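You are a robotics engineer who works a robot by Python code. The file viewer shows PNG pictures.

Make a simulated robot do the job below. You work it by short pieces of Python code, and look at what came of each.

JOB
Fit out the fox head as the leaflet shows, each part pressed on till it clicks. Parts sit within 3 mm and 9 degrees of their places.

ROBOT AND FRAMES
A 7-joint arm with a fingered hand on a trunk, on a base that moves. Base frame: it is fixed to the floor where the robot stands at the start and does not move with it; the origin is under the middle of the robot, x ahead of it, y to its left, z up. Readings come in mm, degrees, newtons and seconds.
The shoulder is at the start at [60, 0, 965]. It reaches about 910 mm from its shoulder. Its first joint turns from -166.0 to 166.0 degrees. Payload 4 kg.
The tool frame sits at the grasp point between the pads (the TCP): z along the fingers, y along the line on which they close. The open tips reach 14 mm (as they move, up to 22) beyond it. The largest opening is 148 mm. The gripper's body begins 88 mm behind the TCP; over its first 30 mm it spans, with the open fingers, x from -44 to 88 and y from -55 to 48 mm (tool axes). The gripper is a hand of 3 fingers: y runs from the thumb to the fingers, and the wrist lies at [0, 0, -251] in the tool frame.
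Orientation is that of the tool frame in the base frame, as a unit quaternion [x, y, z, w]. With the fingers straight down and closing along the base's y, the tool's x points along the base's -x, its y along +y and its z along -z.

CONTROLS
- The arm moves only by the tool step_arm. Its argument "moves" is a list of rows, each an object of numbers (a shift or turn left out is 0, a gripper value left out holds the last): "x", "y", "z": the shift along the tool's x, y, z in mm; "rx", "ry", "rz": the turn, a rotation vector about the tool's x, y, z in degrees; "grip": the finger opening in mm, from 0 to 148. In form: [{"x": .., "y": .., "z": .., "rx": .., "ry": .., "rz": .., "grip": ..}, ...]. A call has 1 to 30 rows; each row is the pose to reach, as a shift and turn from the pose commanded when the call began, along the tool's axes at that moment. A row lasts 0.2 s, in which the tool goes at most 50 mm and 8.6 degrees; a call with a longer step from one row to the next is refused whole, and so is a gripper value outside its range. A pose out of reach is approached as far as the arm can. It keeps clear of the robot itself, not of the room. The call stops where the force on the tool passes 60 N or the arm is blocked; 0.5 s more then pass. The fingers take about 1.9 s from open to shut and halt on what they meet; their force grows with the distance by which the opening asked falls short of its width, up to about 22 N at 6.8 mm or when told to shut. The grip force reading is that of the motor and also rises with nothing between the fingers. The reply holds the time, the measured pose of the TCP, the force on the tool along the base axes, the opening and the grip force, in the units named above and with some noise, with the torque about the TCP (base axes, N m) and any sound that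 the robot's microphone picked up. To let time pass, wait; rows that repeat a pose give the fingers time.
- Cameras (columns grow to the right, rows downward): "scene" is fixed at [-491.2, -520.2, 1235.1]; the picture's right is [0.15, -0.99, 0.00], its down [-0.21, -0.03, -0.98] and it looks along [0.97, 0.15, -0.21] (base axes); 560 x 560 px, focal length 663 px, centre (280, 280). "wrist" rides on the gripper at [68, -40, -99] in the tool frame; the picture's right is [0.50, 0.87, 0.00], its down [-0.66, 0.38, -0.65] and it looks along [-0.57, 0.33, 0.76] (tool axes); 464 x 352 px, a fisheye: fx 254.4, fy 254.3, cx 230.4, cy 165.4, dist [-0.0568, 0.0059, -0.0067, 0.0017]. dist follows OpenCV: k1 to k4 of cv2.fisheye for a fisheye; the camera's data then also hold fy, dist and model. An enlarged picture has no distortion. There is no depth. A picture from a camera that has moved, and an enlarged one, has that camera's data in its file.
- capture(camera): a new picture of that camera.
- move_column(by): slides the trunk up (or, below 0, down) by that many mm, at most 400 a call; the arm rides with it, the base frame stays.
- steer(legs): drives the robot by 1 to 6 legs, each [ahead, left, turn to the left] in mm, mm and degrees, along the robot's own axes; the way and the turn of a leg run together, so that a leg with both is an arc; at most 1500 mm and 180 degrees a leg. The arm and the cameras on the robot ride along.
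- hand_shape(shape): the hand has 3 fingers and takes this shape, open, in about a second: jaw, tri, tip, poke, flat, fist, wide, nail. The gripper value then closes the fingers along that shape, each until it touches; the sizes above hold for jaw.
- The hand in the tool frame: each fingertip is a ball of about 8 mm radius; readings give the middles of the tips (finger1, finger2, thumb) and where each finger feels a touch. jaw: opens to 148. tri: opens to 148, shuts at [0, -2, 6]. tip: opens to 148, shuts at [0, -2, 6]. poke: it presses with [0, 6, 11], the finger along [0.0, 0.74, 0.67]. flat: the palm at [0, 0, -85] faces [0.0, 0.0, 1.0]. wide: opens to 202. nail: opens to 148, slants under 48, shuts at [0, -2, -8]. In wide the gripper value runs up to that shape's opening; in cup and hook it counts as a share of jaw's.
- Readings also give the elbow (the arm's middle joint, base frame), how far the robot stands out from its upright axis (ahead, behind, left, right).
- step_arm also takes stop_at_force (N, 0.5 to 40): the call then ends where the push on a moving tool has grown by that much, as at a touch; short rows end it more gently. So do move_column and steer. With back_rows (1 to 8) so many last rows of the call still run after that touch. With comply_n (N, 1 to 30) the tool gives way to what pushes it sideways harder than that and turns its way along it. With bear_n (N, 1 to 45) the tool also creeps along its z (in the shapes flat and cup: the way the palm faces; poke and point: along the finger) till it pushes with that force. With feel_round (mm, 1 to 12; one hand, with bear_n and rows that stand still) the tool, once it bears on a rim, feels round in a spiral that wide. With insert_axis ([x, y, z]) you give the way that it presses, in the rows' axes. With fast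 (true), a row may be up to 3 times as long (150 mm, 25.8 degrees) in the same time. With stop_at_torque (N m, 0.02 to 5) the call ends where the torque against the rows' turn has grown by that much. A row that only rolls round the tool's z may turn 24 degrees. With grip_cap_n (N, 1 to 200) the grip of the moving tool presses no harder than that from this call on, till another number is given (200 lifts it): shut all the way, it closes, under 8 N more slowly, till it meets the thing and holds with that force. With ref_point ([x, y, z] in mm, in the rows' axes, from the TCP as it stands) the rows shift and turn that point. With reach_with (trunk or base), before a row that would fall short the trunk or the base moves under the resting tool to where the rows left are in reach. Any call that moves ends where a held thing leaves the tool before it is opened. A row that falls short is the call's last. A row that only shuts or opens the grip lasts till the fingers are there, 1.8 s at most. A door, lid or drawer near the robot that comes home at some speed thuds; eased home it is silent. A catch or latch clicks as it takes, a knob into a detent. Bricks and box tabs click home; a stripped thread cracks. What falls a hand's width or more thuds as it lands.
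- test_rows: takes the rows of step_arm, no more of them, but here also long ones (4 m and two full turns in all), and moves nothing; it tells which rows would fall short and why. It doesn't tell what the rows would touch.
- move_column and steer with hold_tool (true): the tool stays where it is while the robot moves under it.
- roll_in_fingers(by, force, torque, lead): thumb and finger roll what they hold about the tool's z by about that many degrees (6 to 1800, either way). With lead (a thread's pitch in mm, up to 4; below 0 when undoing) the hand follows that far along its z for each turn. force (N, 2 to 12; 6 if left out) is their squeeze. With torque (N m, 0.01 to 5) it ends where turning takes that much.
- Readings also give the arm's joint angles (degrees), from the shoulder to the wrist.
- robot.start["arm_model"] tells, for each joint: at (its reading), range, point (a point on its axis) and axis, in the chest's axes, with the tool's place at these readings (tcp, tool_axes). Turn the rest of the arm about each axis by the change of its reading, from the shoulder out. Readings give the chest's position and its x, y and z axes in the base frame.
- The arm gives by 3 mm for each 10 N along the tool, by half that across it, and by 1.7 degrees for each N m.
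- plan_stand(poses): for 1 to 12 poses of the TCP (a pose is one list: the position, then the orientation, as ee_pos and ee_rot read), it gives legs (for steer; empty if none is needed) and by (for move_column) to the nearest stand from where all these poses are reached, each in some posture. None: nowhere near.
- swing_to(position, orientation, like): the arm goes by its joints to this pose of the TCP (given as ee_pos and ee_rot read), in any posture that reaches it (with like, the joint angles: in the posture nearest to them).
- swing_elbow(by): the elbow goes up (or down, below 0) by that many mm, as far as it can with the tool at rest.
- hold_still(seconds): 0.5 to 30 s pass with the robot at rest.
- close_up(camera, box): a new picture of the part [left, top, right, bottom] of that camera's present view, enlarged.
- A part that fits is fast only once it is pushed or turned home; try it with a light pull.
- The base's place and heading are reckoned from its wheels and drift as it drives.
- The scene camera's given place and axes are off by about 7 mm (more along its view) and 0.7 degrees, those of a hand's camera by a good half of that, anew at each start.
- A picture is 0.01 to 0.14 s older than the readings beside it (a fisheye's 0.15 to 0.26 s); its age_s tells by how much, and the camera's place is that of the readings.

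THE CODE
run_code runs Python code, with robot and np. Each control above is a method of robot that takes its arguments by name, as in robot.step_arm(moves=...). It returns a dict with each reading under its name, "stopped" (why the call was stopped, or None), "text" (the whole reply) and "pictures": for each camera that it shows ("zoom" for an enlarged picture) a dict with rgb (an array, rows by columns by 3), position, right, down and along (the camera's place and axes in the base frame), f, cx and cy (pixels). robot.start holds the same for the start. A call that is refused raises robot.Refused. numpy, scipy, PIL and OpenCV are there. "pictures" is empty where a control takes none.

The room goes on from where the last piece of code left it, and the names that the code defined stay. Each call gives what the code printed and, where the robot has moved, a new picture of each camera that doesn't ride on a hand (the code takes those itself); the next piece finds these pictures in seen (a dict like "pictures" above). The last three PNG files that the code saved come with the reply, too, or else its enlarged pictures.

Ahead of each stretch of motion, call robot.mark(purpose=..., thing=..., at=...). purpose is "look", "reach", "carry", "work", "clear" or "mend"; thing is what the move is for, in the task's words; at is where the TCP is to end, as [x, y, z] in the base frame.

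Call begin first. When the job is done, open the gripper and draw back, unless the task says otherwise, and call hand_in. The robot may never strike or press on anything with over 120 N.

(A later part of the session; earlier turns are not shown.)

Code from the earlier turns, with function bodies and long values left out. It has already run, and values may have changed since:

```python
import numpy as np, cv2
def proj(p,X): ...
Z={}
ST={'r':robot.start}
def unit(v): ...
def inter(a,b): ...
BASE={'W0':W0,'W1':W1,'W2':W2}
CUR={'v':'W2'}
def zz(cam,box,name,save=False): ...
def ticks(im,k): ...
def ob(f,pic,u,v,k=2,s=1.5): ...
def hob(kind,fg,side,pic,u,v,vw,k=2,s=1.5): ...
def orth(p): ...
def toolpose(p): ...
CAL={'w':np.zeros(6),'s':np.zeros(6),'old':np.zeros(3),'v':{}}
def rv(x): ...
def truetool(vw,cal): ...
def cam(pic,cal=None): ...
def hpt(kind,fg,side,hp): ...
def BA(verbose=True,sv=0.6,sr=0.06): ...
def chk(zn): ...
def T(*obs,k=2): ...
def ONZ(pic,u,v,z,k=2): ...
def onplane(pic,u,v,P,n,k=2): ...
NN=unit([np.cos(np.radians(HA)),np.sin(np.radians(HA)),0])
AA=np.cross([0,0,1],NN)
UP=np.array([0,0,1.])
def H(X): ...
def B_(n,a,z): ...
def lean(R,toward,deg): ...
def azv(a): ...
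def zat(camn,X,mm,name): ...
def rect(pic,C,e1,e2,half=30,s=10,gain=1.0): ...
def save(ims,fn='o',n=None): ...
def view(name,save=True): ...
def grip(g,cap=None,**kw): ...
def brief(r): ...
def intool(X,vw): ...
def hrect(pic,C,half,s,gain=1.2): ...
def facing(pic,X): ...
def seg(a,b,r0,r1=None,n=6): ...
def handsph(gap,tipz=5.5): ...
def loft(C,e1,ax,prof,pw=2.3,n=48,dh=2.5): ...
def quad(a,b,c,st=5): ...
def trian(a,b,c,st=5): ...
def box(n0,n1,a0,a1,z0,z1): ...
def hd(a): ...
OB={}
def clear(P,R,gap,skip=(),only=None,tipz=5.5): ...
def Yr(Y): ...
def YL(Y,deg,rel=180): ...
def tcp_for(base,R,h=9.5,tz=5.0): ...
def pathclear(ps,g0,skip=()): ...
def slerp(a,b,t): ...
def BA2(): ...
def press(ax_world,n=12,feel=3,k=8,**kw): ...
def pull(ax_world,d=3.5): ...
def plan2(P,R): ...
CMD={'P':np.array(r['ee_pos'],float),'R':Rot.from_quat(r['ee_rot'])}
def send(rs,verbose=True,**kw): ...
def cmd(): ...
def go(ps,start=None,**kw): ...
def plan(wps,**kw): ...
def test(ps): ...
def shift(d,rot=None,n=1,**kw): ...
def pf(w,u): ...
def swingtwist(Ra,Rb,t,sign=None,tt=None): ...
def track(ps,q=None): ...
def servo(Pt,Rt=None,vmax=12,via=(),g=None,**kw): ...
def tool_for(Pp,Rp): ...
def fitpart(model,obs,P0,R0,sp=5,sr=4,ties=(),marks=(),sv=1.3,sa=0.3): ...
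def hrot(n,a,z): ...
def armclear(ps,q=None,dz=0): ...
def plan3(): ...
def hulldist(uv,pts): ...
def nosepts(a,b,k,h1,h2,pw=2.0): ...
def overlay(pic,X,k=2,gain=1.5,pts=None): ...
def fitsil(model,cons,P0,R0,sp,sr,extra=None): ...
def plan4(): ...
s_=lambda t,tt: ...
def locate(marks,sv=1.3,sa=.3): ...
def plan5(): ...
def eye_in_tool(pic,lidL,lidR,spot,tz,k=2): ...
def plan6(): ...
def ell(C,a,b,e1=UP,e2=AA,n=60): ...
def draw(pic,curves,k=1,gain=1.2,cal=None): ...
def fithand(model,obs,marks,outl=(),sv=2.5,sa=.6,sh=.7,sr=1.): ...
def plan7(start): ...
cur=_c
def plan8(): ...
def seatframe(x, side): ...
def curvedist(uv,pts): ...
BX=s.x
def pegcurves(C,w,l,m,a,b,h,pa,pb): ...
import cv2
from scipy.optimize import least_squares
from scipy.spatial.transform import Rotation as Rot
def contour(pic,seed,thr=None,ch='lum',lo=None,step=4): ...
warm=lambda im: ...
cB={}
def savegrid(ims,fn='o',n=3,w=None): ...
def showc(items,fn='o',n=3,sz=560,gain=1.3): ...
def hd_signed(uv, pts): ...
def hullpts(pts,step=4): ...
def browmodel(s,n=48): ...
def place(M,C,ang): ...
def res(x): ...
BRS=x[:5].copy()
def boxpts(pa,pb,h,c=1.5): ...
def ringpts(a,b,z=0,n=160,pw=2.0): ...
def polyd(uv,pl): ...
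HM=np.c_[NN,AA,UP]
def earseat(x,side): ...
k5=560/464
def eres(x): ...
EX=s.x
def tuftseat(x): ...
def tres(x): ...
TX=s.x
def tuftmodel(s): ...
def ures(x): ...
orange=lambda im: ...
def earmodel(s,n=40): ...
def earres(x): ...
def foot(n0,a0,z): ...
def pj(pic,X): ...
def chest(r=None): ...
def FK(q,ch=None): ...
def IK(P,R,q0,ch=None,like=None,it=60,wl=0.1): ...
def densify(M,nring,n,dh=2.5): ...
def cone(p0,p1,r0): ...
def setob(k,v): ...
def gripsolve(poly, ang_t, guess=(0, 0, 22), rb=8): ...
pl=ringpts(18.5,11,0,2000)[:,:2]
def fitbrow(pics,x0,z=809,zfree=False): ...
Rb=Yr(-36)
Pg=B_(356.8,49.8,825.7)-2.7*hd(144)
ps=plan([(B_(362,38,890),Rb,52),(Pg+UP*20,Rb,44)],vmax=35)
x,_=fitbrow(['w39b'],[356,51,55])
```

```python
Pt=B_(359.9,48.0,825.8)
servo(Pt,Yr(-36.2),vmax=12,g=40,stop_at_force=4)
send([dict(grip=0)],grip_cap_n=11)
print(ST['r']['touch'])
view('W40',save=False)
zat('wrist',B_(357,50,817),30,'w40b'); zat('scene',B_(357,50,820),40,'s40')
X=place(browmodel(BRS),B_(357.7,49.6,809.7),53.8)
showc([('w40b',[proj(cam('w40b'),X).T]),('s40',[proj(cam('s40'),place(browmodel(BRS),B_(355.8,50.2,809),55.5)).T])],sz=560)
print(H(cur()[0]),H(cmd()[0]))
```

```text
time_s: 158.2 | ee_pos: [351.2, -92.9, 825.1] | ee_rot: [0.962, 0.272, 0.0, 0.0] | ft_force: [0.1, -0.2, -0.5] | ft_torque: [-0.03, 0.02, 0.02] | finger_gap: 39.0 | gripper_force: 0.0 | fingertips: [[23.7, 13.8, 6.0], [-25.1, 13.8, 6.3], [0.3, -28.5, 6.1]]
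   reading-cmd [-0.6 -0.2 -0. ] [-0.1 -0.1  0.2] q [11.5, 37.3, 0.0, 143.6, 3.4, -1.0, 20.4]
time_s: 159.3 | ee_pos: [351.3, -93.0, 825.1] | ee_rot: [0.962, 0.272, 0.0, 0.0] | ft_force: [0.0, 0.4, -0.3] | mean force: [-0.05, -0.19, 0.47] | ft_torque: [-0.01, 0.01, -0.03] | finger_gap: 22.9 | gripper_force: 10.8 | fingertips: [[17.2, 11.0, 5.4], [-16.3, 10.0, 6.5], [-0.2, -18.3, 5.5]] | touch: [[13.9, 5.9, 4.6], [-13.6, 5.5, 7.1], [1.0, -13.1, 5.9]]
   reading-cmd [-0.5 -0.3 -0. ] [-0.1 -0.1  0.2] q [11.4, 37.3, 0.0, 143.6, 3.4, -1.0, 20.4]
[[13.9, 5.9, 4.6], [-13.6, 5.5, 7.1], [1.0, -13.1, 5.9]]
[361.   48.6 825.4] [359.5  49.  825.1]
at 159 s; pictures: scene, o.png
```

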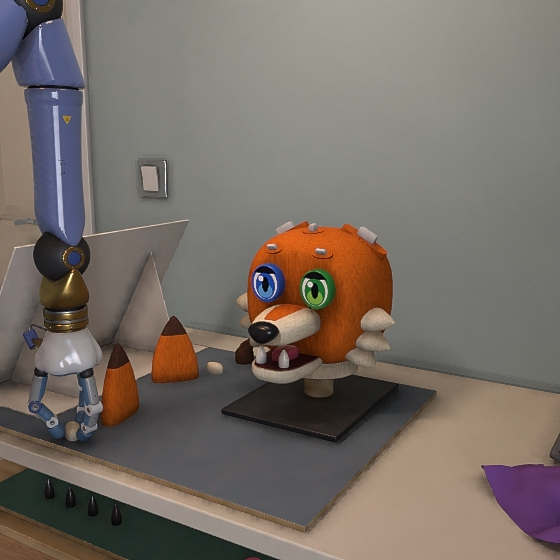

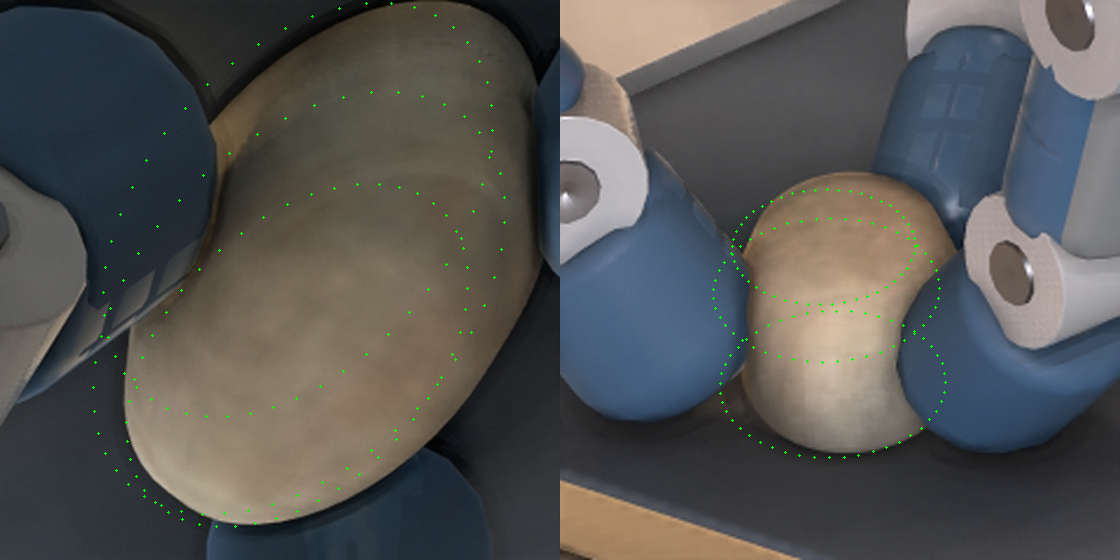

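```python
def freecontour(pic,seed,thr=4,ch=warm,step=5,excl=None):
    # outline points whose outside is not a (blue) finger or the picture's edge
    c=contour(pic,seed,thr=thr,ch=ch,step=step); im=cv2.GaussianBlur(Z[pic]['rgb'].astype(float),(0,0),1.5); m=c.mean(0); o=[]
    h_,w_=im.shape[:2]
    for p in c:
        if min(p)<3 or p[0]>w_-4 or p[1]>h_-4: continue
        q=p+unit(p-m)*9; q=np.clip(q,0,[w_-1,h_-1]).astype(int); px=im[q[1],q[0]]
        if px[2]>1.33*px[0]+1: continue
        o.append(p)
    return np.array(o)
def fitinhand(model,cons,vw,H0,sp=3,sr=4,sig=.4,sig_off=None):
    # cons: list of (pic, outline pts); pose of the part in the tool frame of view vw
    Pc,Rc=vw
    def pose(x): return H0[0]+x[:3], Rot.from_rotvec(np.radians(x[3:6]))*H0[1]
    def f(x):
        p,r=pose(x); X=Pc+Rc.apply(p+r.apply(model)); o=list(x[:3]/sp)+list(x[3:6]/sr)
        for pic,pts in cons:
            sc=Z[pic]['f']/np.linalg.norm(X.mean(0)-Z[pic]['position'])
            o+=list(hd_signed(pts,proj(cam(pic),X).T)/sc/sig/np.sqrt(max(1,len(pts)/25)))
        return np.array(o)
    s=least_squares(f,np.zeros(6),loss='soft_l1'); p,r=pose(s.x)
    print('fit d',s.x.round(1),'cost',round(s.cost,1)); return p,r
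def partpose(C,ang): return C,Rot.from_matrix(np.c_[hd(ang),hd(ang+90),UP])
def tohold(Pp,Rp,vw): return vw[1].inv().apply(Pp-vw[0]), vw[1].inv()*Rp
def world(model,Hh,vw): return vw[0]+vw[1].apply(Hh[0]+Hh[1].apply(model))
vw=cur(); H0=tohold(*partpose(B_(359.5,48.5,809.5),53.8),vw); print(H0[0].round(1))
cc=freecontour('w40b',(280,250))
HOLD=fitinhand(browmodel(BRS),[('w40b',cc)],vw,H0,sp=np.array([3,3,1]),sr=np.array([2,2,5])); print(HOLD[0].round(1),HOLD[1].as_matrix().round(3))
showc([('w40b',[cc,proj(cam('w40b'),world(browmodel(BRS),HOLD,vw)).T])])
Cp,Cr=chest(); ch2=(Cp-AA*245,Cr); S2=Cp-AA*245+Cr[:,0]*60; print(H(S2))
def ev(name,P,R,like):
    q,e=IK(P,R,like,ch2,like=like); w=FK(q,ch2)[2]; print(name,q.round(),round(e,1),'dist',round(np.linalg.norm(w[5]-S2)),'elbow',H(w[3]).round())
    return q
nl=[0,30,0,80,0,60,0]
ev('tuft pick',B_(763,20,830),lean(Yr(-46),hd(194),10),nl)
print((HM.T@lean(Yr(-46),hd(194),10).as_matrix()).round(2))
for Y in range(-170,171,20):
    Rr=Yr(Y); g=gripsolve(pl,Y+180-80)[0]; Pq=B_(686.5,33.8,825.5)+g[0]*hd(80)+g[1]*hd(170)
    print(Y,clear(Pq,Rr,42,skip=('brow2','table')))
```

```text
[-0.9 -1.2 15.9]
fit d [ 1.4  0.6 -1.3 -7.1 -1.1 -2.6] cost 27.5
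[ 0.5 -0.6 14.6] [[ 1.  -0.   0. ]
 [-0.  -1.  -0.1]
 [ 0.   0.1 -1. ]]
[ 101.8 -142.2 1153.7]
tuft pick [-17.  76.  -7.  42.   9.  52.  56.] 0.0 dist 642 elbow [ 425.  -52. 1199.]
[[ 0.7  0.7  0.2]
 [ 0.7 -0.7  0. ]
 [ 0.1  0.1 -1. ]]
-170 {'ear2': (-1.3, 'f2'), 'tuft': (13.1, 'ft'), 'cheek': (25.7, 'f1')}
-150 {'ear2': (-8.4, 'f2'), 'tuft': (22.6, 'ft'), 'cheek': (22.4, 'f1')}
-130 {'ear2': (-9.9, 'f2')}
-110 {'ear2': (0.2, 'f2'), 'tuft': (21.3, 'f1')}
-90 {'ear2': (13.0, 'f2'), 'tuft': (12.4, 'f1')}
-70 {'ear2': (14.6, 'ft'), 'tuft': (10.2, 'f1')}
-50 {'ear2': (-2.0, 'ft'), 'tuft': (13.1, 'f1'), 'cheek': (25.7, 'f2')}
-30 {'ear2': (-8.4, 'ft'), 'tuft': (22.6, 'f1'), 'cheek': (22.4, 'f2')}
-10 {'ear2': (-10.5, 'ft')}
10 {'ear2': (0.2, 'ft'), 'tuft': (21.4, 'f2')}
30 {'ear2': (-10.5, 'cam'), 'tuft': (12.4, 'f2')}
50 {'ear2': (8.3, 'cam'), 'tuft': (10.2, 'f2')}
70 {'ear2': (-1.4, 'f1'), 'tuft': (13.0, 'f2'), 'cheek': (25.7, 'ft')}
90 {'ear2': (-8.4, 'f1'), 'tuft': (22.5, 'f2'), 'cheek': (22.4, 'ft')}
110 {'ear2': (-9.9, 'f1'), 'cheek': (3.5, 'cam')}
130 {'ear2': (0.2, 'f1'), 'tuft': (21.3, 'ft'), 'head': (24.8, 'cam'), 'cheek': (-10.2, 'cam')}
150 {'ear2': (13.1, 'f1'), 'tuft': (12.3, 'ft'), 'head': (19.5, 'cam'), 'cheek': (-12.1, 'cam')}
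170 {'ear2': (14.6, 'f2'), 'tuft': (10.1, 'ft'), 'head': (22.7, 'cam'), 'cheek': (6.2, 'cam')}
at 159 s; pictures: o.png
```

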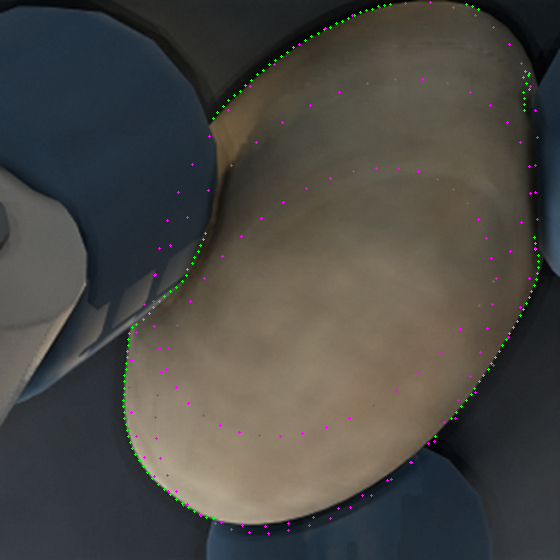

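```python
def onhull(c,tol=1.5): return c[hd_signed(c,c)>-tol]
cc=onhull(freecontour('w40b',(280,250))); cc=cc[~((cc[:,0]>515)&(cc[:,1]<250))]
cs=onhull(freecontour('s40',(290,300),thr=8)); 
HOLD=fitinhand(browmodel(BRS),[('w40b',cc)],vw,H0,sp=np.array([3,3,1]),sr=np.array([4,4,5])); print(HOLD[0].round(1),np.degrees((HOLD[1]*Rot.from_euler('x',180,degrees=True)).as_rotvec()).round(1))
X=world(browmodel(BRS),HOLD,vw); print(X[:,2].min())
showc([('w40b',[cc,proj(cam('w40b'),X).T]),('s40',[cs,proj(cam('s40'),X+B_(-1.9,.6,-.5)).T])])
def seatR(side):
    C,w,l,m=seatframe(BX,side); return C,w,l
C,w,l=seatR(-1); print(H(C),HM.T@w,HM.T@l)
Rp=pf(w,l); Pt,Rt=tool_for(C+w*90,Rp); print(H(Pt),(HM.T@Rt.as_matrix()).round(2))
P,R=cmd()
wps=[(P+UP*70+NN*4-AA*6,R,0),(B_(400,20,1000),slerp(R,Rt,.25),0),(Pt+AA*245,Rt,0)]
ps=plan(wps,vmax=42); print(len(ps)); test(ps); print(pathclear(ps,23,skip=('table',))); print(armclear(ps))
```

```text
fit d [ 1.2 -0.2 -0.6 -0.6 -1.7  2.4] cost 1.0
[ 0.3 -1.4 15.3] [-0.5 -1.7  2.3]
809.5699702639699
[ 589.  -232.7 1070.1] [-0.7 -0.1  0.7] [-0.1  1.   0.1]
[ 515.8 -245.3 1144.7] [[-0.1  0.7  0.7]
 [ 1.   0.1  0.1]
 [ 0.1  0.7 -0.7]]
12
12 every row is in reach
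{'ear1': (16.4, 'f1'), 'leaflet': (27.6, 'cam')}
({}, array([  8.,  -6., -20., 134.,  62.,  30., -86.]), np.float64(0.0), array([  96.2,   92.5, 1492.2]))
at 159 s; pictures: scene, o.png
```

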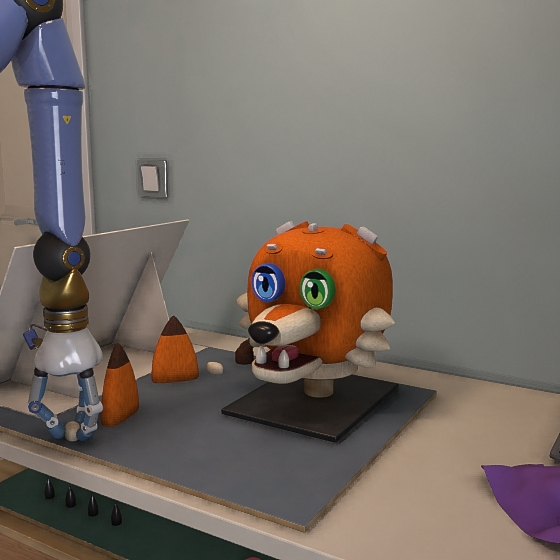

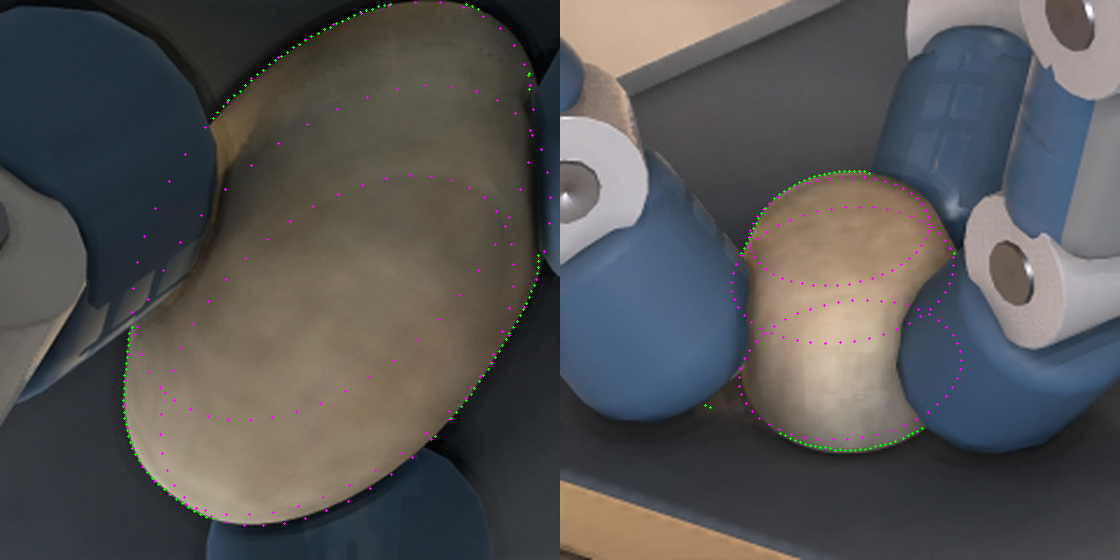

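```python
import dis
for f in (cur,cam,view,locate): 
    print('==',f.__name__); 
    print(' '.join(f"{i.opname.replace('LOAD_','L').replace('FAST','F').replace('GLOBAL','G').replace('CONST','C').replace('ATTR','A').replace('STORE_','S').replace('BINARY_','B')}:{i.argrepr}" for i in dis.get_instructions(f) if i.opname not in ('RESUME','CACHE','PUSH_NULL','PRECALL','COPY','POP_TOP'))[:2600])
print(BASE, {k:(np.round(v,2) if isinstance(v,np.ndarray) else type(v)) for k,v in CAL.items()} if isinstance(CAL,dict) else CAL)
```

```text
ray([-0., -1.,  0.]), 'down': array([-0.8,  0. ,  0.7]), 'along': array([-0.7,  0. , -0.8]), 'f': 254.4, 'cx': 230.4, 'cy': 165.4, 'fy': 254.3, 'dist': array([-0.1,  0. , -0. ,  0. ]), 'model': 'fisheye', 'age_s': 0.23, 'rgb': array([[[1, 1, 2],
        [0, 1, 0],
        [0, 1, 0],
        ...,
        [0, 0, 0],
        [0, 1, 1],
        [0, 0, 0]],

       [[0, 1, 1],
        [0, 1, 1],
        [1, 2, 0],
        ...,
        [0, 0, 0],
        [0, 0, 0],
        [2, 1, 1]],

       [[2, 2, 2],
        [0, 0, 0],
        [0, 0, 0],
        ...,
        [0, 0, 0],
        [1, 0, 0],
        [2, 1, 0]],

       ...,

       [[1, 1, 0],
        [0, 0, 0],
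        [1, 1, 1],
        ...,
        [0, 0, 1],
        [0, 0, 0],
        [1, 0, 0]],

       [[1, 0, 0],
        [0, 0, 0],
        [0, 0, 0],
        ...,
        [0, 0, 0],
        [0, 0, 0],
        [0, 0, 0]],

       [[0, 0, 0],
        [0, 0, 0],
        [0, 0, 0],
        ...,
        [0, 0, 1],
        [0, 0, 0],
        [1, 0, 0]]], shape=(352, 464, 3), dtype=uint8), 'view': 'W34'}, 'W35': {'position': array([ 392.1, -234.1, 1015. ]), 'right': array([0., 0., 1.]), 'down': array([-0.9, -0.5,  0. ]), 'along': array([ 0.5, -0.9, -0. ]), 'f': 254.4, 'cx': 230.4, 'cy': 165.4, 'fy': 254.3, 'dist': array([-0.1,  0. , -0. ,  0. ]), 'model': 'fisheye', 'age_s': 0.221, 'rgb': array([[[0, 0, 0],
        [1, 1, 1],
        [1, 0, 0],
        ...,
        [1, 0, 0],
        [0, 0, 0],
        [0, 0, 0]],

       [[0, 0, 0],
        [1, 1, 1],
        [0, 0, 0],
        ...,
        [1, 0, 0],
        [1, 1, 0],
        [0, 1, 0]],

       [[0, 0, 0],
        [0, 1, 0],
        [1, 1, 1],
        ...,
        [1, 1, 0],
        [1, 1, 0],
        [1, 1, 0]],

       ...,

       [[1, 1, 1],
        [1, 1, 1],
        [0, 0, 0],
        ...,
        [1, 0, 0],
        [0, 0, 0],
        [0, 0, 0]],

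       [[0, 0, 1],
        [0, 0, 0],
        [0, 0, 0],
        ...,
        [1, 0, 0],
        [0, 0, 0],
        [0, 0, 1]],

       [[0, 0, 1],
        [0, 0, 1],
        [0, 0, 0],
        ...,
        [1, 0, 0],
        [0, 0, 0],
        [0, 0, 1]]], shape=(352, 464, 3), dtype=uint8), 'view': 'W35'}, 'W36': {'position': array([ 412.3, -241.9, 1015.8]), 'right': array([-0., -0.,  1.]), 'down': array([-0.9, -0.5, -0. ]), 'along': array([ 0.5, -0.9,  0. ]), 'f': 254.4, 'cx': 230.4, 'cy': 165.4, 'fy': 254.3, 'dist': array([-0.1,  0. , -0. ,  0. ]), 'model': 'fisheye', 'age_s': 0.216, 'rgb': array([[[0, 0, 0],
        [0, 0, 0],
        [0, 0, 0],
        ...,
        [1, 1, 0],
        [1, 0, 0],
        [0, 0, 0]],

       [[1, 0, 1],
        [1, 0, 0],
        [0, 0, 0],
        ...,
        [0, 1, 1],
        [1, 0, 1],
        [1, 1, 1]],

       [[1, 1, 1],
        [1, 0, 0],
        [1, 1, 0],
        ...,
        [0, 1, 1],
        [0, 0, 0],
        [0, 0, 0]],

       ...,

       [[1, 1, 0],
        [1, 1, 0],
        [0, 0, 0],
        ...,
        [2, 2, 1],
        [0, 0, 0],
        [0, 0, 0]],

       [[2, 2, 0],
        [2, 0, 0],
        [0, 0, 0],
        ...,
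        [1, 0, 0],
        [1, 0, 0],
        [1, 0, 1]],

       [[1, 0, 0],
        [1, 0, 0],
        [2, 0, 0],
        ...,
        [1, 0, 0],
        [0, 0, 0],
        [1, 0, 0]]], shape=(352, 464, 3), dtype=uint8), 'view': 'W36'}, 'W37': {'position': array([ 367.8, -221.4, 1076.2]), 'right': array([-0., -0.,  1.]), 'down': array([-0.9, -0.5, -0. ]), 'along': array([ 0.5, -0.9,  0. ]), 'f': 254.4, 'cx': 230.4, 'cy': 165.4, 'fy': 254.3, 'dist': array([-0.1,  0. , -0. ,  0. ]), 'model': 'fisheye', 'age_s': 0.227, 'rgb': array([[[0, 0, 0],
        [1, 0, 1],
        [0, 0, 0],
        ...,
        [0, 0, 0],
        [0, 0, 0],
        [0, 0, 0]],

       [[1, 0, 1],
        [0, 0, 0],
        [0, 0, 0],
        ...,
        [0, 1, 0],
        [1, 1, 1],
        [0, 0, 0]],

       [[0, 0, 0],
        [0, 0, 0],
        [0, 0, 0],
        ...,
        [0, 0, 0],
        [0, 1, 1],
        [0, 1, 1]],

       ...,

       [[0, 0, 0],
        [0, 0, 0],
        [0, 0, 0],
        ...,
        [1, 0, 0],
        [0, 0, 0],
        [0, 0, 1]],

       [[0, 1, 1],
        [1, 1, 1],
        [1, 0, 0],
        ...,
        [0, 0, 0],
        [1, 1, 1],
        [1, 1, 2]],

       [[0, 0, 0],
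        [0, 0, 0],
        [1, 0, 1],
        ...,
        [0, 0, 0],
        [1, 1, 1],
        [0, 1, 2]]], shape=(352, 464, 3), dtype=uint8), 'view': 'W37'}, 'W38': {'position': array([ 382.4,  -44.9, 1050.3]), 'right': array([ 0.9, -0.5,  0. ]), 'down': array([-0.3, -0.7,  0.7]), 'along': array([-0.3, -0.6, -0.8]), 'f': 254.4, 'cx': 230.4, 'cy': 165.4, 'fy': 254.3, 'dist': array([-0.1,  0. , -0. ,  0. ]), 'model': 'fisheye', 'age_s': 0.217, 'rgb': array([[[0, 0, 1],
        [1, 0, 1],
        [0, 0, 0],
        ...,
        [0, 0, 1],
        [0, 0, 1],
        [0, 1, 2]],

       [[1, 0, 0],
        [0, 0, 0],
        [1, 0, 0],
        ...,
        [0, 0, 0],
        [0, 0, 0],
        [0, 0, 0]],

       [[2, 0, 0],
        [2, 0, 0],
        [1, 0, 0],
        ...,
        [0, 0, 0],
        [1, 0, 0],
        [0, 0, 0]],

       ...,

       [[0, 1, 1],
        [0, 0, 0],
        [0, 0, 0],
        ...,
        [0, 1, 0],
        [0, 0, 0],
        [1, 1, 0]],

       [[0, 0, 0],
        [0, 1, 1],
        [0, 0, 0],
        ...,
        [0, 0, 0],
        [2, 1, 0],
        [1, 1, 0]],

       [[0, 0, 0],
        [0, 0, 0],
        [0, 0, 0],
        ...,
        [1, 1, 1],
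        [0, 0, 0],
        [1, 0, 0]]], shape=(352, 464, 3), dtype=uint8), 'view': 'W38'}, 'W39': {'position': array([386.8, -21.9, 945.3]), 'right': array([ 0.9, -0.5,  0. ]), 'down': array([-0.4, -0.7,  0.7]), 'along': array([-0.3, -0.6, -0.8]), 'f': 254.4, 'cx': 230.4, 'cy': 165.4, 'fy': 254.3, 'dist': array([-0.1,  0. , -0. ,  0. ]), 'model': 'fisheye', 'age_s': 0.245, 'rgb': array([[[1, 0, 0],
        [1, 0, 0],
        [1, 0, 0],
        ...,
        [0, 0, 0],
        [1, 0, 0],
        [1, 1, 0]],

       [[1, 1, 1],
        [1, 1, 1],
        [1, 1, 0],
        ...,
        [1, 2, 1],
        [1, 0, 0],
        [0, 0, 0]],

       [[0, 0, 0],
        [0, 0, 0],
        [1, 1, 1],
        ...,
        [0, 1, 0],
        [1, 1, 0],
        [0, 0, 0]],

       ...,

       [[1, 0, 0],
        [0, 0, 0],
        [0, 0, 0],
        ...,
        [1, 0, 1],
        [1, 0, 0],
        [0, 0, 0]],

       [[0, 0, 0],
        [0, 0, 0],
        [0, 0, 0],
        ...,
        [0, 0, 0],
        [0, 0, 0],
        [0, 0, 0]],

       [[0, 1, 0],
        [0, 2, 0],
        [0, 1, 0],
        ...,
        [1, 0, 0],
        [1, 0, 0],
        [0, 0, 0]]], shape=(352, 464, 3), dtype=uint8), 'view': 'W39'}, 'W40': {'position': array([389.6, -21.6, 924.3]), 'right': array([ 0.9, -0.5,  0. ]), 'down': array([-0.4, -0.7,  0.7]), 'along': array([-0.3, -0.6, -0.8]), 'f': 254.4, 'cx': 230.4, 'cy': 165.4, 'fy': 254.3, 'dist': array([-0.1,  0. , -0. ,  0. ]), 'model': 'fisheye', 'age_s': 0.23, 'rgb': array([[[0, 0, 1],
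        [0, 0, 1],
        [0, 0, 0],
        ...,
        [0, 0, 0],
        [0, 0, 0],
        [0, 0, 0]],

       [[0, 0, 0],
        [0, 0, 0],
        [0, 0, 0],
        ...,
        [0, 1, 1],
        [0, 1, 1],
        [0, 0, 1]],

       [[1, 0, 0],
        [0, 0, 0],
        [0, 0, 0],
        ...,
        [0, 0, 1],
        [0, 0, 0],
        [0, 0, 0]],

       ...,

       [[0, 1, 0],
        [0, 0, 0],
        [0, 0, 0],
        ...,
        [1, 0, 0],
        [1, 0, 0],
        [0, 0, 0]],

       [[0, 0, 1],
        [0, 0, 0],
        [1, 2, 2],
        ...,
        [0, 0, 0],
        [0, 0, 0],
        [0, 0, 0]],

       [[0, 0, 1],
        [0, 0, 0],
        [0, 1, 1],
        ...,
        [0, 0, 0],
        [0, 1, 0],
        [0, 0, 0]]], shape=(352, 464, 3), dtype=uint8), 'view': 'W40'}} {'w': array([ 2.5, -3.9, -2.2, -0.4, -0.2,  0.6]), 's': array([-2.1,  4. , -5.7, -0.1, -0.4, -0.5]), 'old': array([-0.7, -3. , -0.3]), 'v': <class 'dict'>}
at 159 s; pictures: none, as the robot has not moved
```

```python
def showf(f,n=2500):
    print('==',f.__name__)
    print(' '.join((i.argrepr if i.opname.startswith('LOAD') else ('='+i.argrepr if i.opname.startswith('STORE') else (i.argrepr or i.opname.lower()[:6]))) for i in dis.get_instructions(f) if i.opname not in ('RESUME','CACHE','PUSH_NULL','PRECALL','COPY','POP_TOP','TO_BOOL','NOT_TAKEN','LOAD_FAST_BORROW_') ).replace(' + NULL|self','').replace(' + NULL','')[:n])
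for f in (cur,cam,view,locate,servo,press,pull,send): showf(f)
print(list(CAL['v'].keys())[-6:], list(CAL['v'].values())[-2:])
```

```text
== cur
ST get 'view' call to L1 RD get ST 'view' binary call ST 'r' binary is_op to L1 truetool ST 'view' binary CAL call unpack =P, Rt P Rot from_matrix Rt call build_ return ST 'r' binary =r np array r 'ee_pos' binary float call Rot from_quat r 'ee_rot' binary call build_ return
== cam
cal to L1 CAL =cal isinstance pic str call to L2 Z pic binary to L3 pic =p, p 'view' binary =vw np c_ p 'right' binary p 'down' binary p 'along' binary build_ binary =M vw 'S' bool(==) to L4 np array p 'position' binary call cal 's' binary None 3 binary + =o rv cal 's' binary 3 None binary call M @ =M to L5 toolpose BASE vw binary call unpack =P0, R0 truetool vw, cal call unpack =P, Rt P, Rt CAMP cal 'w' binary None 3 binary + @ + =o, Rt rv cal 'w' binary 3 None binary call @ R0 T @ M @ =M p items call get_it k v swap build_ swap get_it to L8 unpack =k, v k 'rgb' bool(!=) to L7 to L6 k, v map_ad to L6 end_fo =q =k =v q update o, M None None build_ 0 build_ binary M None None build_ 1 build_ binary M None None build_ 2 build_ binary ('position', 'right', 'down', 'along') call_k q return swap swap =v =k rerais
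== view
robot capture 'wrist' ('camera',) call_k 'pictures' binary 'wrist' binary =p, name p 'view' = p BASE name = p Z name = name CUR 'v' = ST 'r' binary RD name = name ST 'view' = save to L1 out name call p return
== locate
marks sv sa vw CUR 'v' binary =vw marks sa sv vw build_ <code object f at 0x56418c1a6030, file "code84", line 5> make_f closure =f least_squares f np zeros 6 call call =s, s x CAL 'v' binary vw = print 'view' H s x None 3 binary call H s x 3 None binary call 'res' s fun None -6 binary call None
== servo
cur call unpack =P, R cmd call unpack =Pc, Rc Rt to L1 Rt, R inv call * to L2 Rot identity call =dR go plan list via call Pt build_ + get_it v swap build_ swap get_it to L4 =v, Pc np array v call + P - dR, Rc * g build_ list_a to L3 end_fo swap =v vmax ('vmax',) call_k build_ build_ kw dict_m call_f return swap swap =v rerais
== press
cur call unpack =P, R R inv call apply unit ax_world call call =ax feel to L1 feel, kw 'feel_round' = rows build_ build_ k * build_ n, ax get_it x swap build_ swap get_it to L3 =x round float x call 4 call list_a to L2 end_fo swap =x ('bear_n', 'insert_axis') build_ kw dict_m call_f return swap swap =x rerais
== pull
v cur call unpack =P, R R inv call apply unit ax_world call call =v v build_ <code object <lambda> at 0x7f8324dcd140, file "code54", line 3> make_f closure =f rows f d 2 / call f d call f d call f d call build_ call return
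== send
robot step_arm () 'moves' rs build_ kw dict_m call_f =r, r ST 'r' = r 'stopped' binary to L1 'commanded pose is now' r 'text' binary contai to L1 'bear_n' kw contai to L2 np array r 'ee_pos' binary float call CMD 'P' = Rot from_quat r 'ee_rot' binary call CMD 'R' = 'commanded pose is now' r 'text' binary contai CMD 'exact' = to L7 rs -1 binary =l CMD 'P' binary CMD 'R' binary apply 'xyz' get_it k swap build_ swap get_it to L4 =k, l get k 0 call list_a to L3 end_fo swap =k call + CMD 'P' = CMD 'R' binary Rot from_rotvec np radians ('rx', 'ry', 'rz') get_it k swap build_ swap get_it to L6 =k, l get k 0 call list_a to L5 end_fo swap =k call call * CMD 'R' = verbose to L8 brief r call print '   reading-cmd' np array r 'ee_pos' binary call CMD 'P' binary - np degrees Rot from_quat r 'ee_rot' binary call CMD 'R' binary inv call * as_rotvec call call 'q' r 'joint angles' binary call r return swap swap =k rerais swap swap =k rerais
['W5', 'W9', 'W25', 'W27', 'W30', 'W35'] [array([-4.5,  1. ,  1.6,  0.2, -0.2,  1.2]), array([-2. , -0.2, -2. ,  0.1, -0.2,  0.1])]
at 159 s; pictures: none, as the robot has not moved
```

```python
showf(truetool); showf(toolpose)
robot.mark(purpose='carry',thing='brow',at=list(map(float,tool_for(C,Rp)[0])))
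go(ps)
print(ST['r']['finger_gap'],ST['r']['stopped'])
r=robot.steer(legs=[[0,-245,0]]); ST['r']=r; print(r['text'][:900])
CMD['P']=np.array(r['ee_pos'],float); CMD['R']=Rot.from_quat(r['ee_rot'])
print(H(CMD['P']))
view('W41')
```

```text
== truetool
toolpose BASE vw binary call unpack =P, Rt cal 'v' binary get vw call =d d to L1 P, d None 3 binary + =P rv d 3 None binary call Rt @ =Rt vw ('W0', 'W1') contai to L2 rv 0 0 cal 'old' binary 2 binary build_ call =Rz, Rz P @ np r_ cal 'old' binary None 2 binary 0 build_ binary + =P, Rz Rt @ =Rt P, Rt build_ return
== toolpose
orth p call RCT T @ =Rt np array p 'position' binary call Rt CAMP @ - Rt build_ return
time_s: 162.2 | ee_pos: [477.9, -196.5, 1145.5] | ee_rot: [0.734, 0.558, 0.26, 0.286] | ft_force: [0.7, -0.5, 0.2] | ft_torque: [-0.01, 0.02, -0.01] | finger_gap: 23.7 | gripper_force: 11.2 | fingertips: [[17.3, 10.2, 4.9], [-15.2, 8.3, 5.4], [0.3, -18.5, 5.7]] | touch: [[13.4, 4.8, 5.2], [-12.7, 4.9, 6.5], [0.4, -14.2, 6.6]]
   reading-cmd [0.1 0.9 0.8] [-0.1 -0.1  0.2] q [12.9, -6.1, -15.9, 134.0, 62.9, 30.5, -87.1]
23.7 None
time_s: 164.6
ee_pos: [377.5, -428.9, 1144.7]
ee_rot: [0.736, 0.556, 0.26, 0.286]
ft_force: [0.0, 0.0, -0.5]
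ft_torque: [-0.02, -0.02, 0.05]
finger_gap: 23.2
gripper_force: 11.0
shape: jaw
fingertips: [[17.3, 10.2, 4.9], [-15.8, 8.5, 4.6], [0.3, -18.5, 5.7]]
touch: [[14.5, 4.9, 5.1], [-13.1, 4.4, 6.9], [-0.5, -13.6, 5.5]]
joint angles: [12.9, -6.1, -15.9, 134.2, 63.1, 30.4, -87.3]
elbow: [26.5, -179.4, 1492.6]
trunk travel left (down, up): [-589.0, 1.0]
robot x, y, heading: [-22.7, -149.9, -23.2]
stands out: [502.0, 329.0, 328.0, 311.0]
chest position: [-19.4, -150.0, 1152.7]
chest axes: [[0.9176, -0.3975, 0.0], [0.3975, 0.9176, 0.0002], [-0.0001, -0.0002, 1.0]]
[ 511.6 -254.5 1144.7]
at 165 s; pictures: scene, W41.png
```

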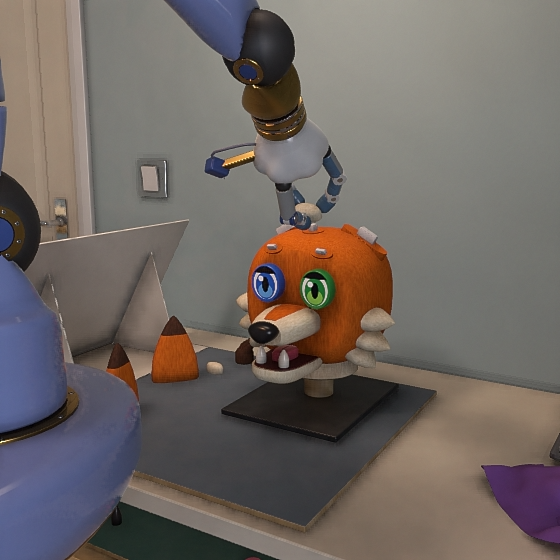

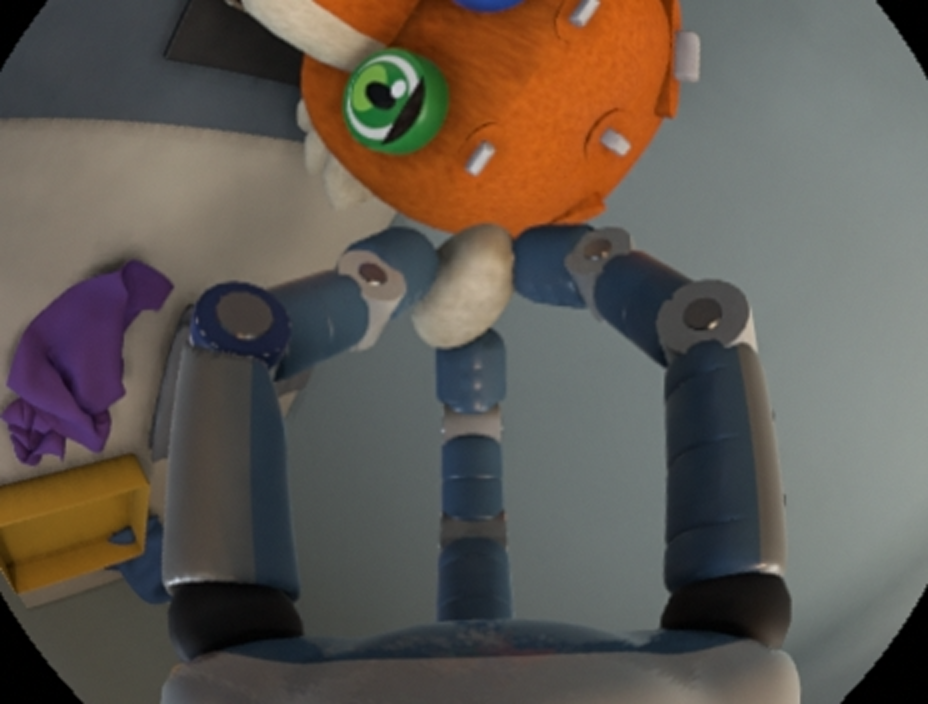

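```python
print(BX.round(1))
def wz(u,v,h,name,k=2): zz('wrist',[u/k-h,v/k-h,u/k+h,v/k+h],name)
wz(482,158,22,'w41L'); wz(612,142,24,'w41T'); wz(580,30,15,'w41R'); wz(682,62,30,'w41E'); wz(465,285,40,'w41h')
Pc=cur()[0]; zz('scene',[293,197,323,227],'s41')
def browseat(side):
    C,w,l,m=seatframe(BX,side); l=l*np.sign(l@AA); return C,np.c_[l,np.cross(w,l),w]
def statics():
    d={}
    for side,nm in ((1,'R'),(-1,'L')):
        C,M=browseat(side); d['bp'+nm]=C+boxpts(*BPG,c=1.2)@M.T; d['bs'+nm]=C+ringpts(*BSE)@M.T
        C,M=earseat(EX,side); d['ep'+nm]=C+boxpts(*EX[6:9])@M.T; d['es'+nm]=C+ringpts(EX[9],EX[10],pw=EX[11])@M.T
    C,M=tuftseat(TX); d['tp']=C+boxpts(*TX[3:6])@M.T; d['ts']=C+ringpts(TX[6],TX[7])@M.T
    return d
BPG=(8,3,7); BSE=(17,9); SM=statics()
def ov(pic,keys,held=None):
    cs=[np.concatenate([hullpts(proj(cam(pic),SM[k]).T,5) if k[1]=='p' else proj(cam(pic),SM[k]).T for k in keys])] if keys else [np.zeros((0,2))]
    if held is not None: cs.append(proj(cam(pic),world(held,HOLD,cur())).T)
    return (pic,cs)
BM=browmodel(BRS)
showc([ov('w41L',['bpL','bsL']),ov('w41T',['tp','ts']),ov('w41R',['bpR','bsR']),ov('w41E',['epR','esR']),ov('w41h',[],BM),ov('s41',['tp'],BM)],sz=464,gain=1.2)
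```

```text
[ 589.    41.1 1070.1   45.3    9.3   -0.7   16.9    9.     7.8    6.3
    1.5]
at 165 s; pictures: o.png
```

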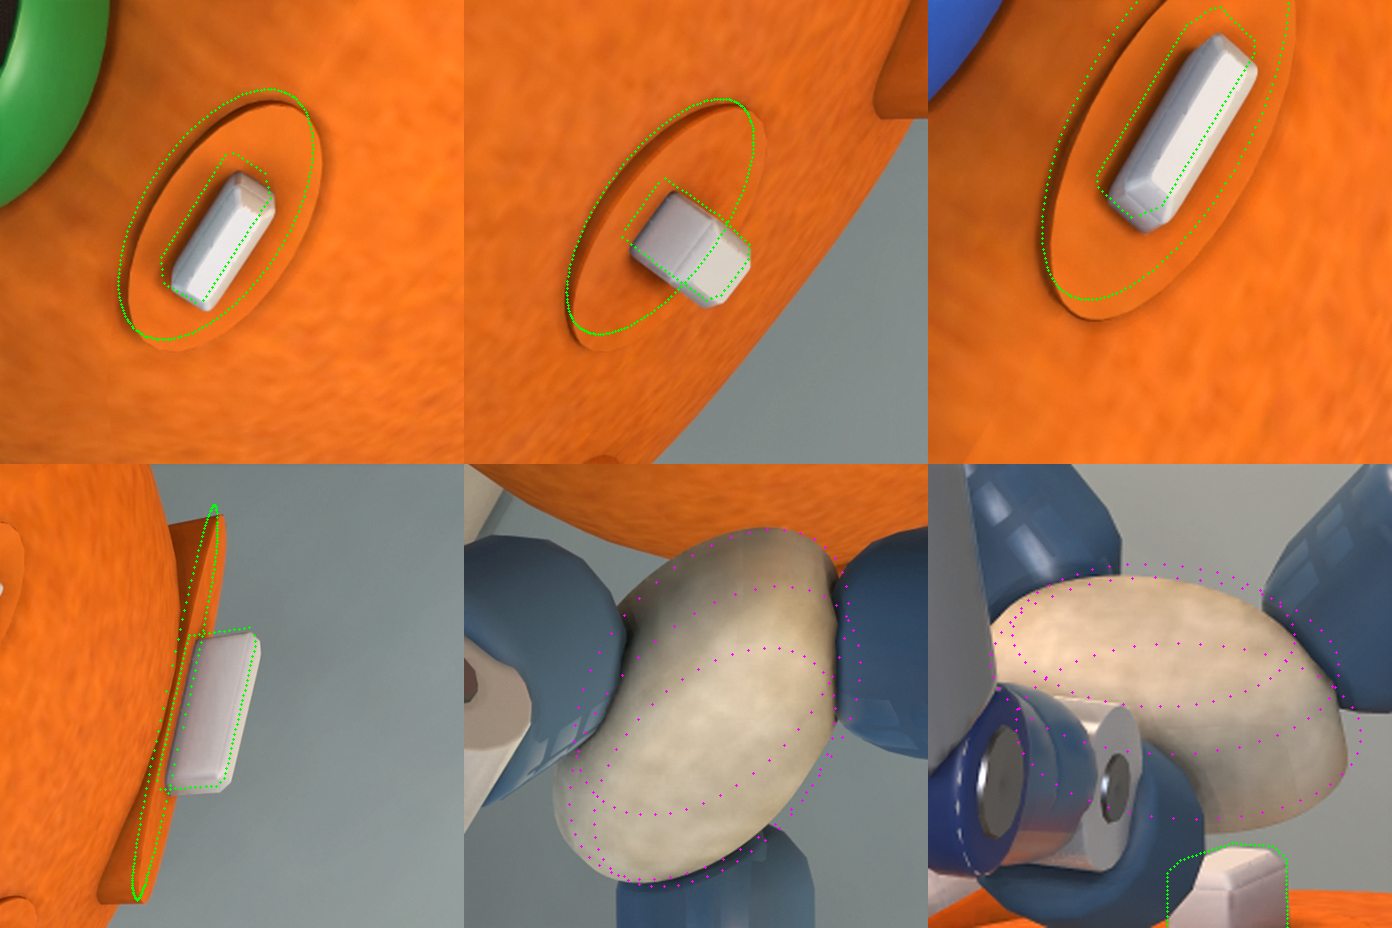

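```python
gray=lambda im: im[...,2]-0.45*im[...,0]
def pegc(pic,seed,step=6,thr=8):
    c=contour(pic,seed,thr=thr,ch=gray,step=step); h_,w_=Z[pic]['rgb'].shape[:2]
    return onhull(c[(c.min(1)>2)&(c[:,0]<w_-3)&(c[:,1]<h_-3)])
def solve(model,stat,held,sv=2.5,sa=.5,sp=(1.5,1.5,1.5),sr=(3,3,3),dv0=None,sig=.35,verbose=True,soff=.5):
    global HOLD
    vw=CUR['v']; dv0=np.zeros(6) if dv0 is None else np.array(dv0,float); H0=HOLD
    def pose(x): return H0[0]+x[6:9], Rot.from_rotvec(np.radians(x[9:12]))*H0[1]
    def f(x):
        CAL['v'][vw]=dv0+x[:6]; Pc,Rm=truetool(vw,CAL); o=list(x[:3]/sv)+list(x[3:6]/sa)+list(x[6:9]/np.array(sp))+list(x[9:12]/np.array(sr))+list(x[12:14]/soff)
        def add(pic,X,pts,rim=False,s=sig):
            c=cam(pic); sc=Z[pic]['f']/np.linalg.norm(X.mean(0)-c['position']); uv=proj(c,X).T
            if Z[pic]['view']=='S': uv=uv+x[12:14]*sc
            d=polyd(pts,uv) if rim else hd_signed(pts,uv)
            o.extend(d/sc/s/np.sqrt(max(1,len(pts)/15)))
        for pic,key,pts in stat: add(pic,SM[key],np.array(pts,float),key[1]=='s',sig*1.3)
        if model is not None:
            p,r=pose(x); X=Pc+(p+r.apply(model))@Rm.T
            for pic,pts in held: add(pic,X,np.array(pts,float))
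        return np.array(o)
    s=least_squares(f,np.zeros(14),loss='soft_l1'); f(s.x); HOLD=pose(s.x)
    if verbose: print('view d',H(CAL['v'][vw][:3]).round(1),H(CAL['v'][vw][3:]).round(2),'hold d',s.x[6:12].round(1),'soff',s.x[12:].round(1),'cost',round(s.cost,1))
    return s
def holdrep(): print('HOLD',HOLD[0].round(1),np.degrees((HOLD[1]*Rot.from_euler('x',180,degrees=True)).as_rotvec()).round(1))
stat=[('w41L','bpL',pegc('w41L',(225,240))),('w41T','tp',pegc('w41T',(225,245))),('w41R','bpR',pegc('w41R',(260,130))),
      ('w41E','epR',[(198,175),(225,171),(250,167),(259,176),(258,195),(244,255),(230,318),(220,329),(190,330),(170,328)]),
      ('w41L','bsL',[(275,102),(305,112),(321,150),(315,210),(285,280),(230,335),(180,351),(145,335),(129,290),(140,230),(180,160),(230,115)])]
ch=np.array([(622-464,607-464),(650-464,575-464),(690-464,548-464),(730-464,533-464),(770-464,528-464),(805-464,537-464),(828-464,560-464),(834-464,725-464),(820-464,760-464),(795-464,797-464),(760-464,833-464),(715-464,863-464),(665-464,881-464),(625-464,881-464),(590-464,868-464),(565-464,840-464),(554-464,800-464),(557-464,765-464)],float)
cs=np.array([(70,155),(100,132),(150,116),(200,112),(250,117),(300,131),(335,147),(413,248),(420,290),(412,320),(385,343),(340,360),(290,368)],float)*k5
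Hsave=HOLD
solve(BM,stat,[('w41h',ch),('s41',cs)]); holdrep()
showc([ov('w41L',['bpL','bsL']),ov('w41T',['tp','ts']),ov('w41R',['bpR','bsR']),ov('w41E',['epR','esR']),ov('w41h',[],BM),ov('s41',['tp'],BM)],sz=464,gain=1.2)
```

```text
view d [-1.7  1.6 -0.7] [-0.2  0.1 -0.4] hold d [-0.1 -1.2 -0.2  0.3  2.   1.3] soff [ 1.1 -0.3] cost 33.7
HOLD [ 0.2 -2.6 15.1] [-0.1  0.2  3.7]
at 165 s; pictures: o.png
```

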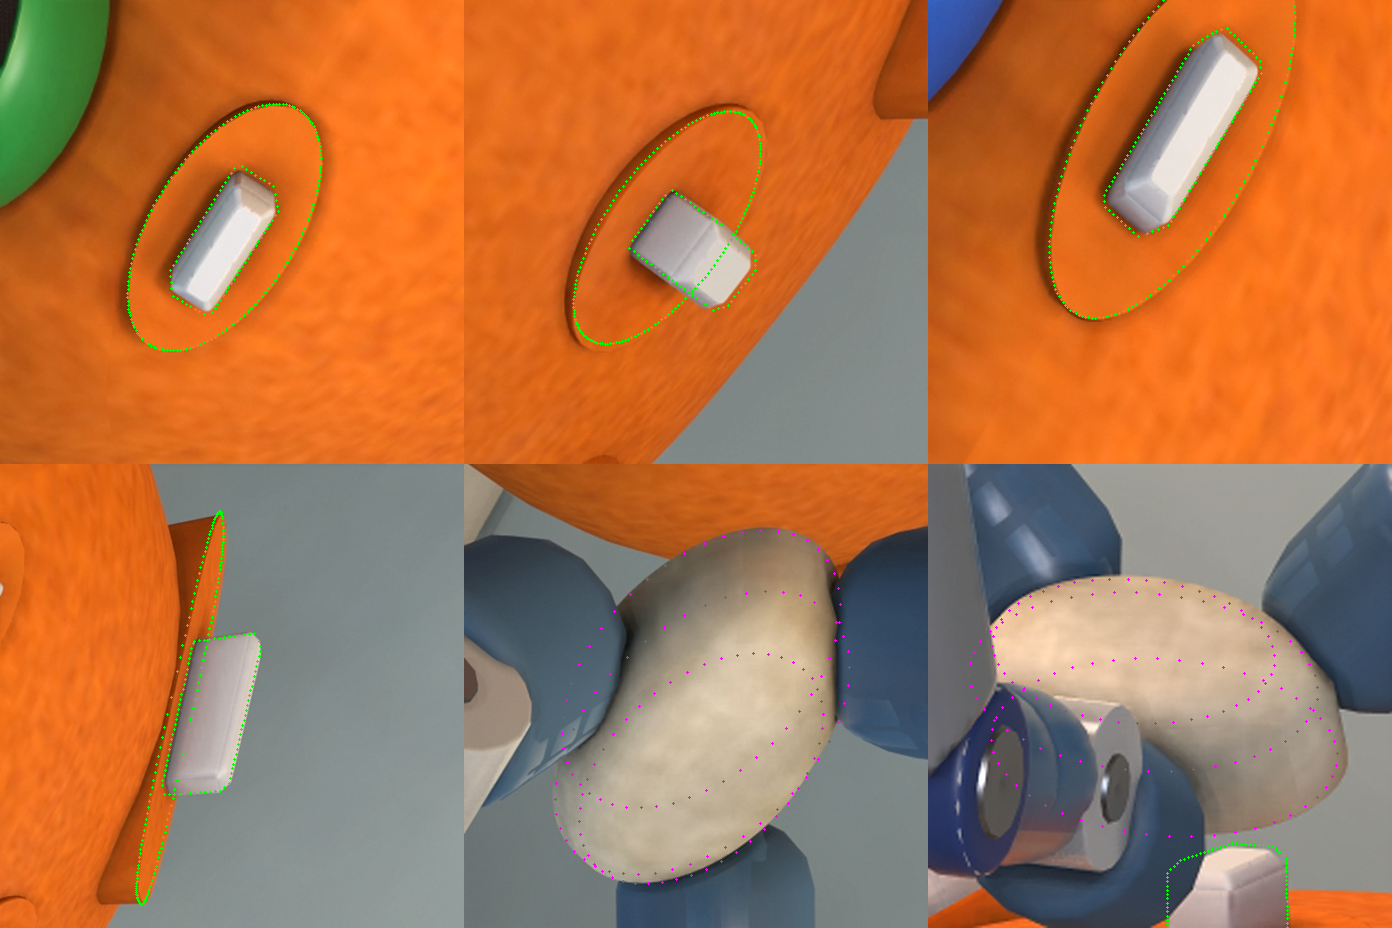

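```python
BPG=(7.6,2.7,6.6); SM=statics()
C,M=browseat(-1); Rp=Rot.from_matrix(M); w=M[:,2]
Pt,Rt=tool_for(C+w*13,Rp); print(H(Pt),clear(*tool_for(C,Rp),23))
DV=CAL['v']['W41'].copy()
servo(Pt,Rt,vmax=25)
def look(name):
    view(name,save=False); CAL['v'][name]=DV.copy()
look('W42')
zat('wrist',C+w*10,30,'w42'); zat('scene',C+w*12,38,'s42'); zat('wrist',tuftseat(TX)[0]+UP*5,25,'w42T'); zat('wrist',browseat(1)[0]+UP*3,22,'w42R')
showc([ov('w42',['bpL','bsL'],BM),ov('s42',['bpL','bsL'],BM),ov('w42T',['tp','ts']),('W42',[])],sz=560,gain=1.2,n=2)
```

```text
[ 571.  -235.8 1091.6] {'face': (7.0, 'ft'), 'geyem': (10.0, 'ft'), 'head': (4.6, 'f1')}
time_s: 166.1 | ee_pos: [440.7, -437.9, 1091.5] | ee_rot: [0.729, 0.563, 0.247, 0.299] | ft_force: [-0.8, 0.0, 0.0] | ft_torque: [0.0, -0.03, 0.0] | finger_gap: 23.3 | gripper_force: 11.0 | fingertips: [[17.3, 10.2, 4.9], [-15.8, 8.5, 4.6], [0.3, -18.5, 5.7]] | touch: [[14.4, 4.6, 4.8], [-12.5, 3.6, 7.1], [-0.7, -13.8, 5.7]]
   reading-cmd [-0.4  0.7 -0.5] [-0.1  0.1  0.2] q [9.0, 7.6, -12.6, 130.4, 88.2, 23.6, -108.7]
at 166 s; pictures: scene, o.png
```

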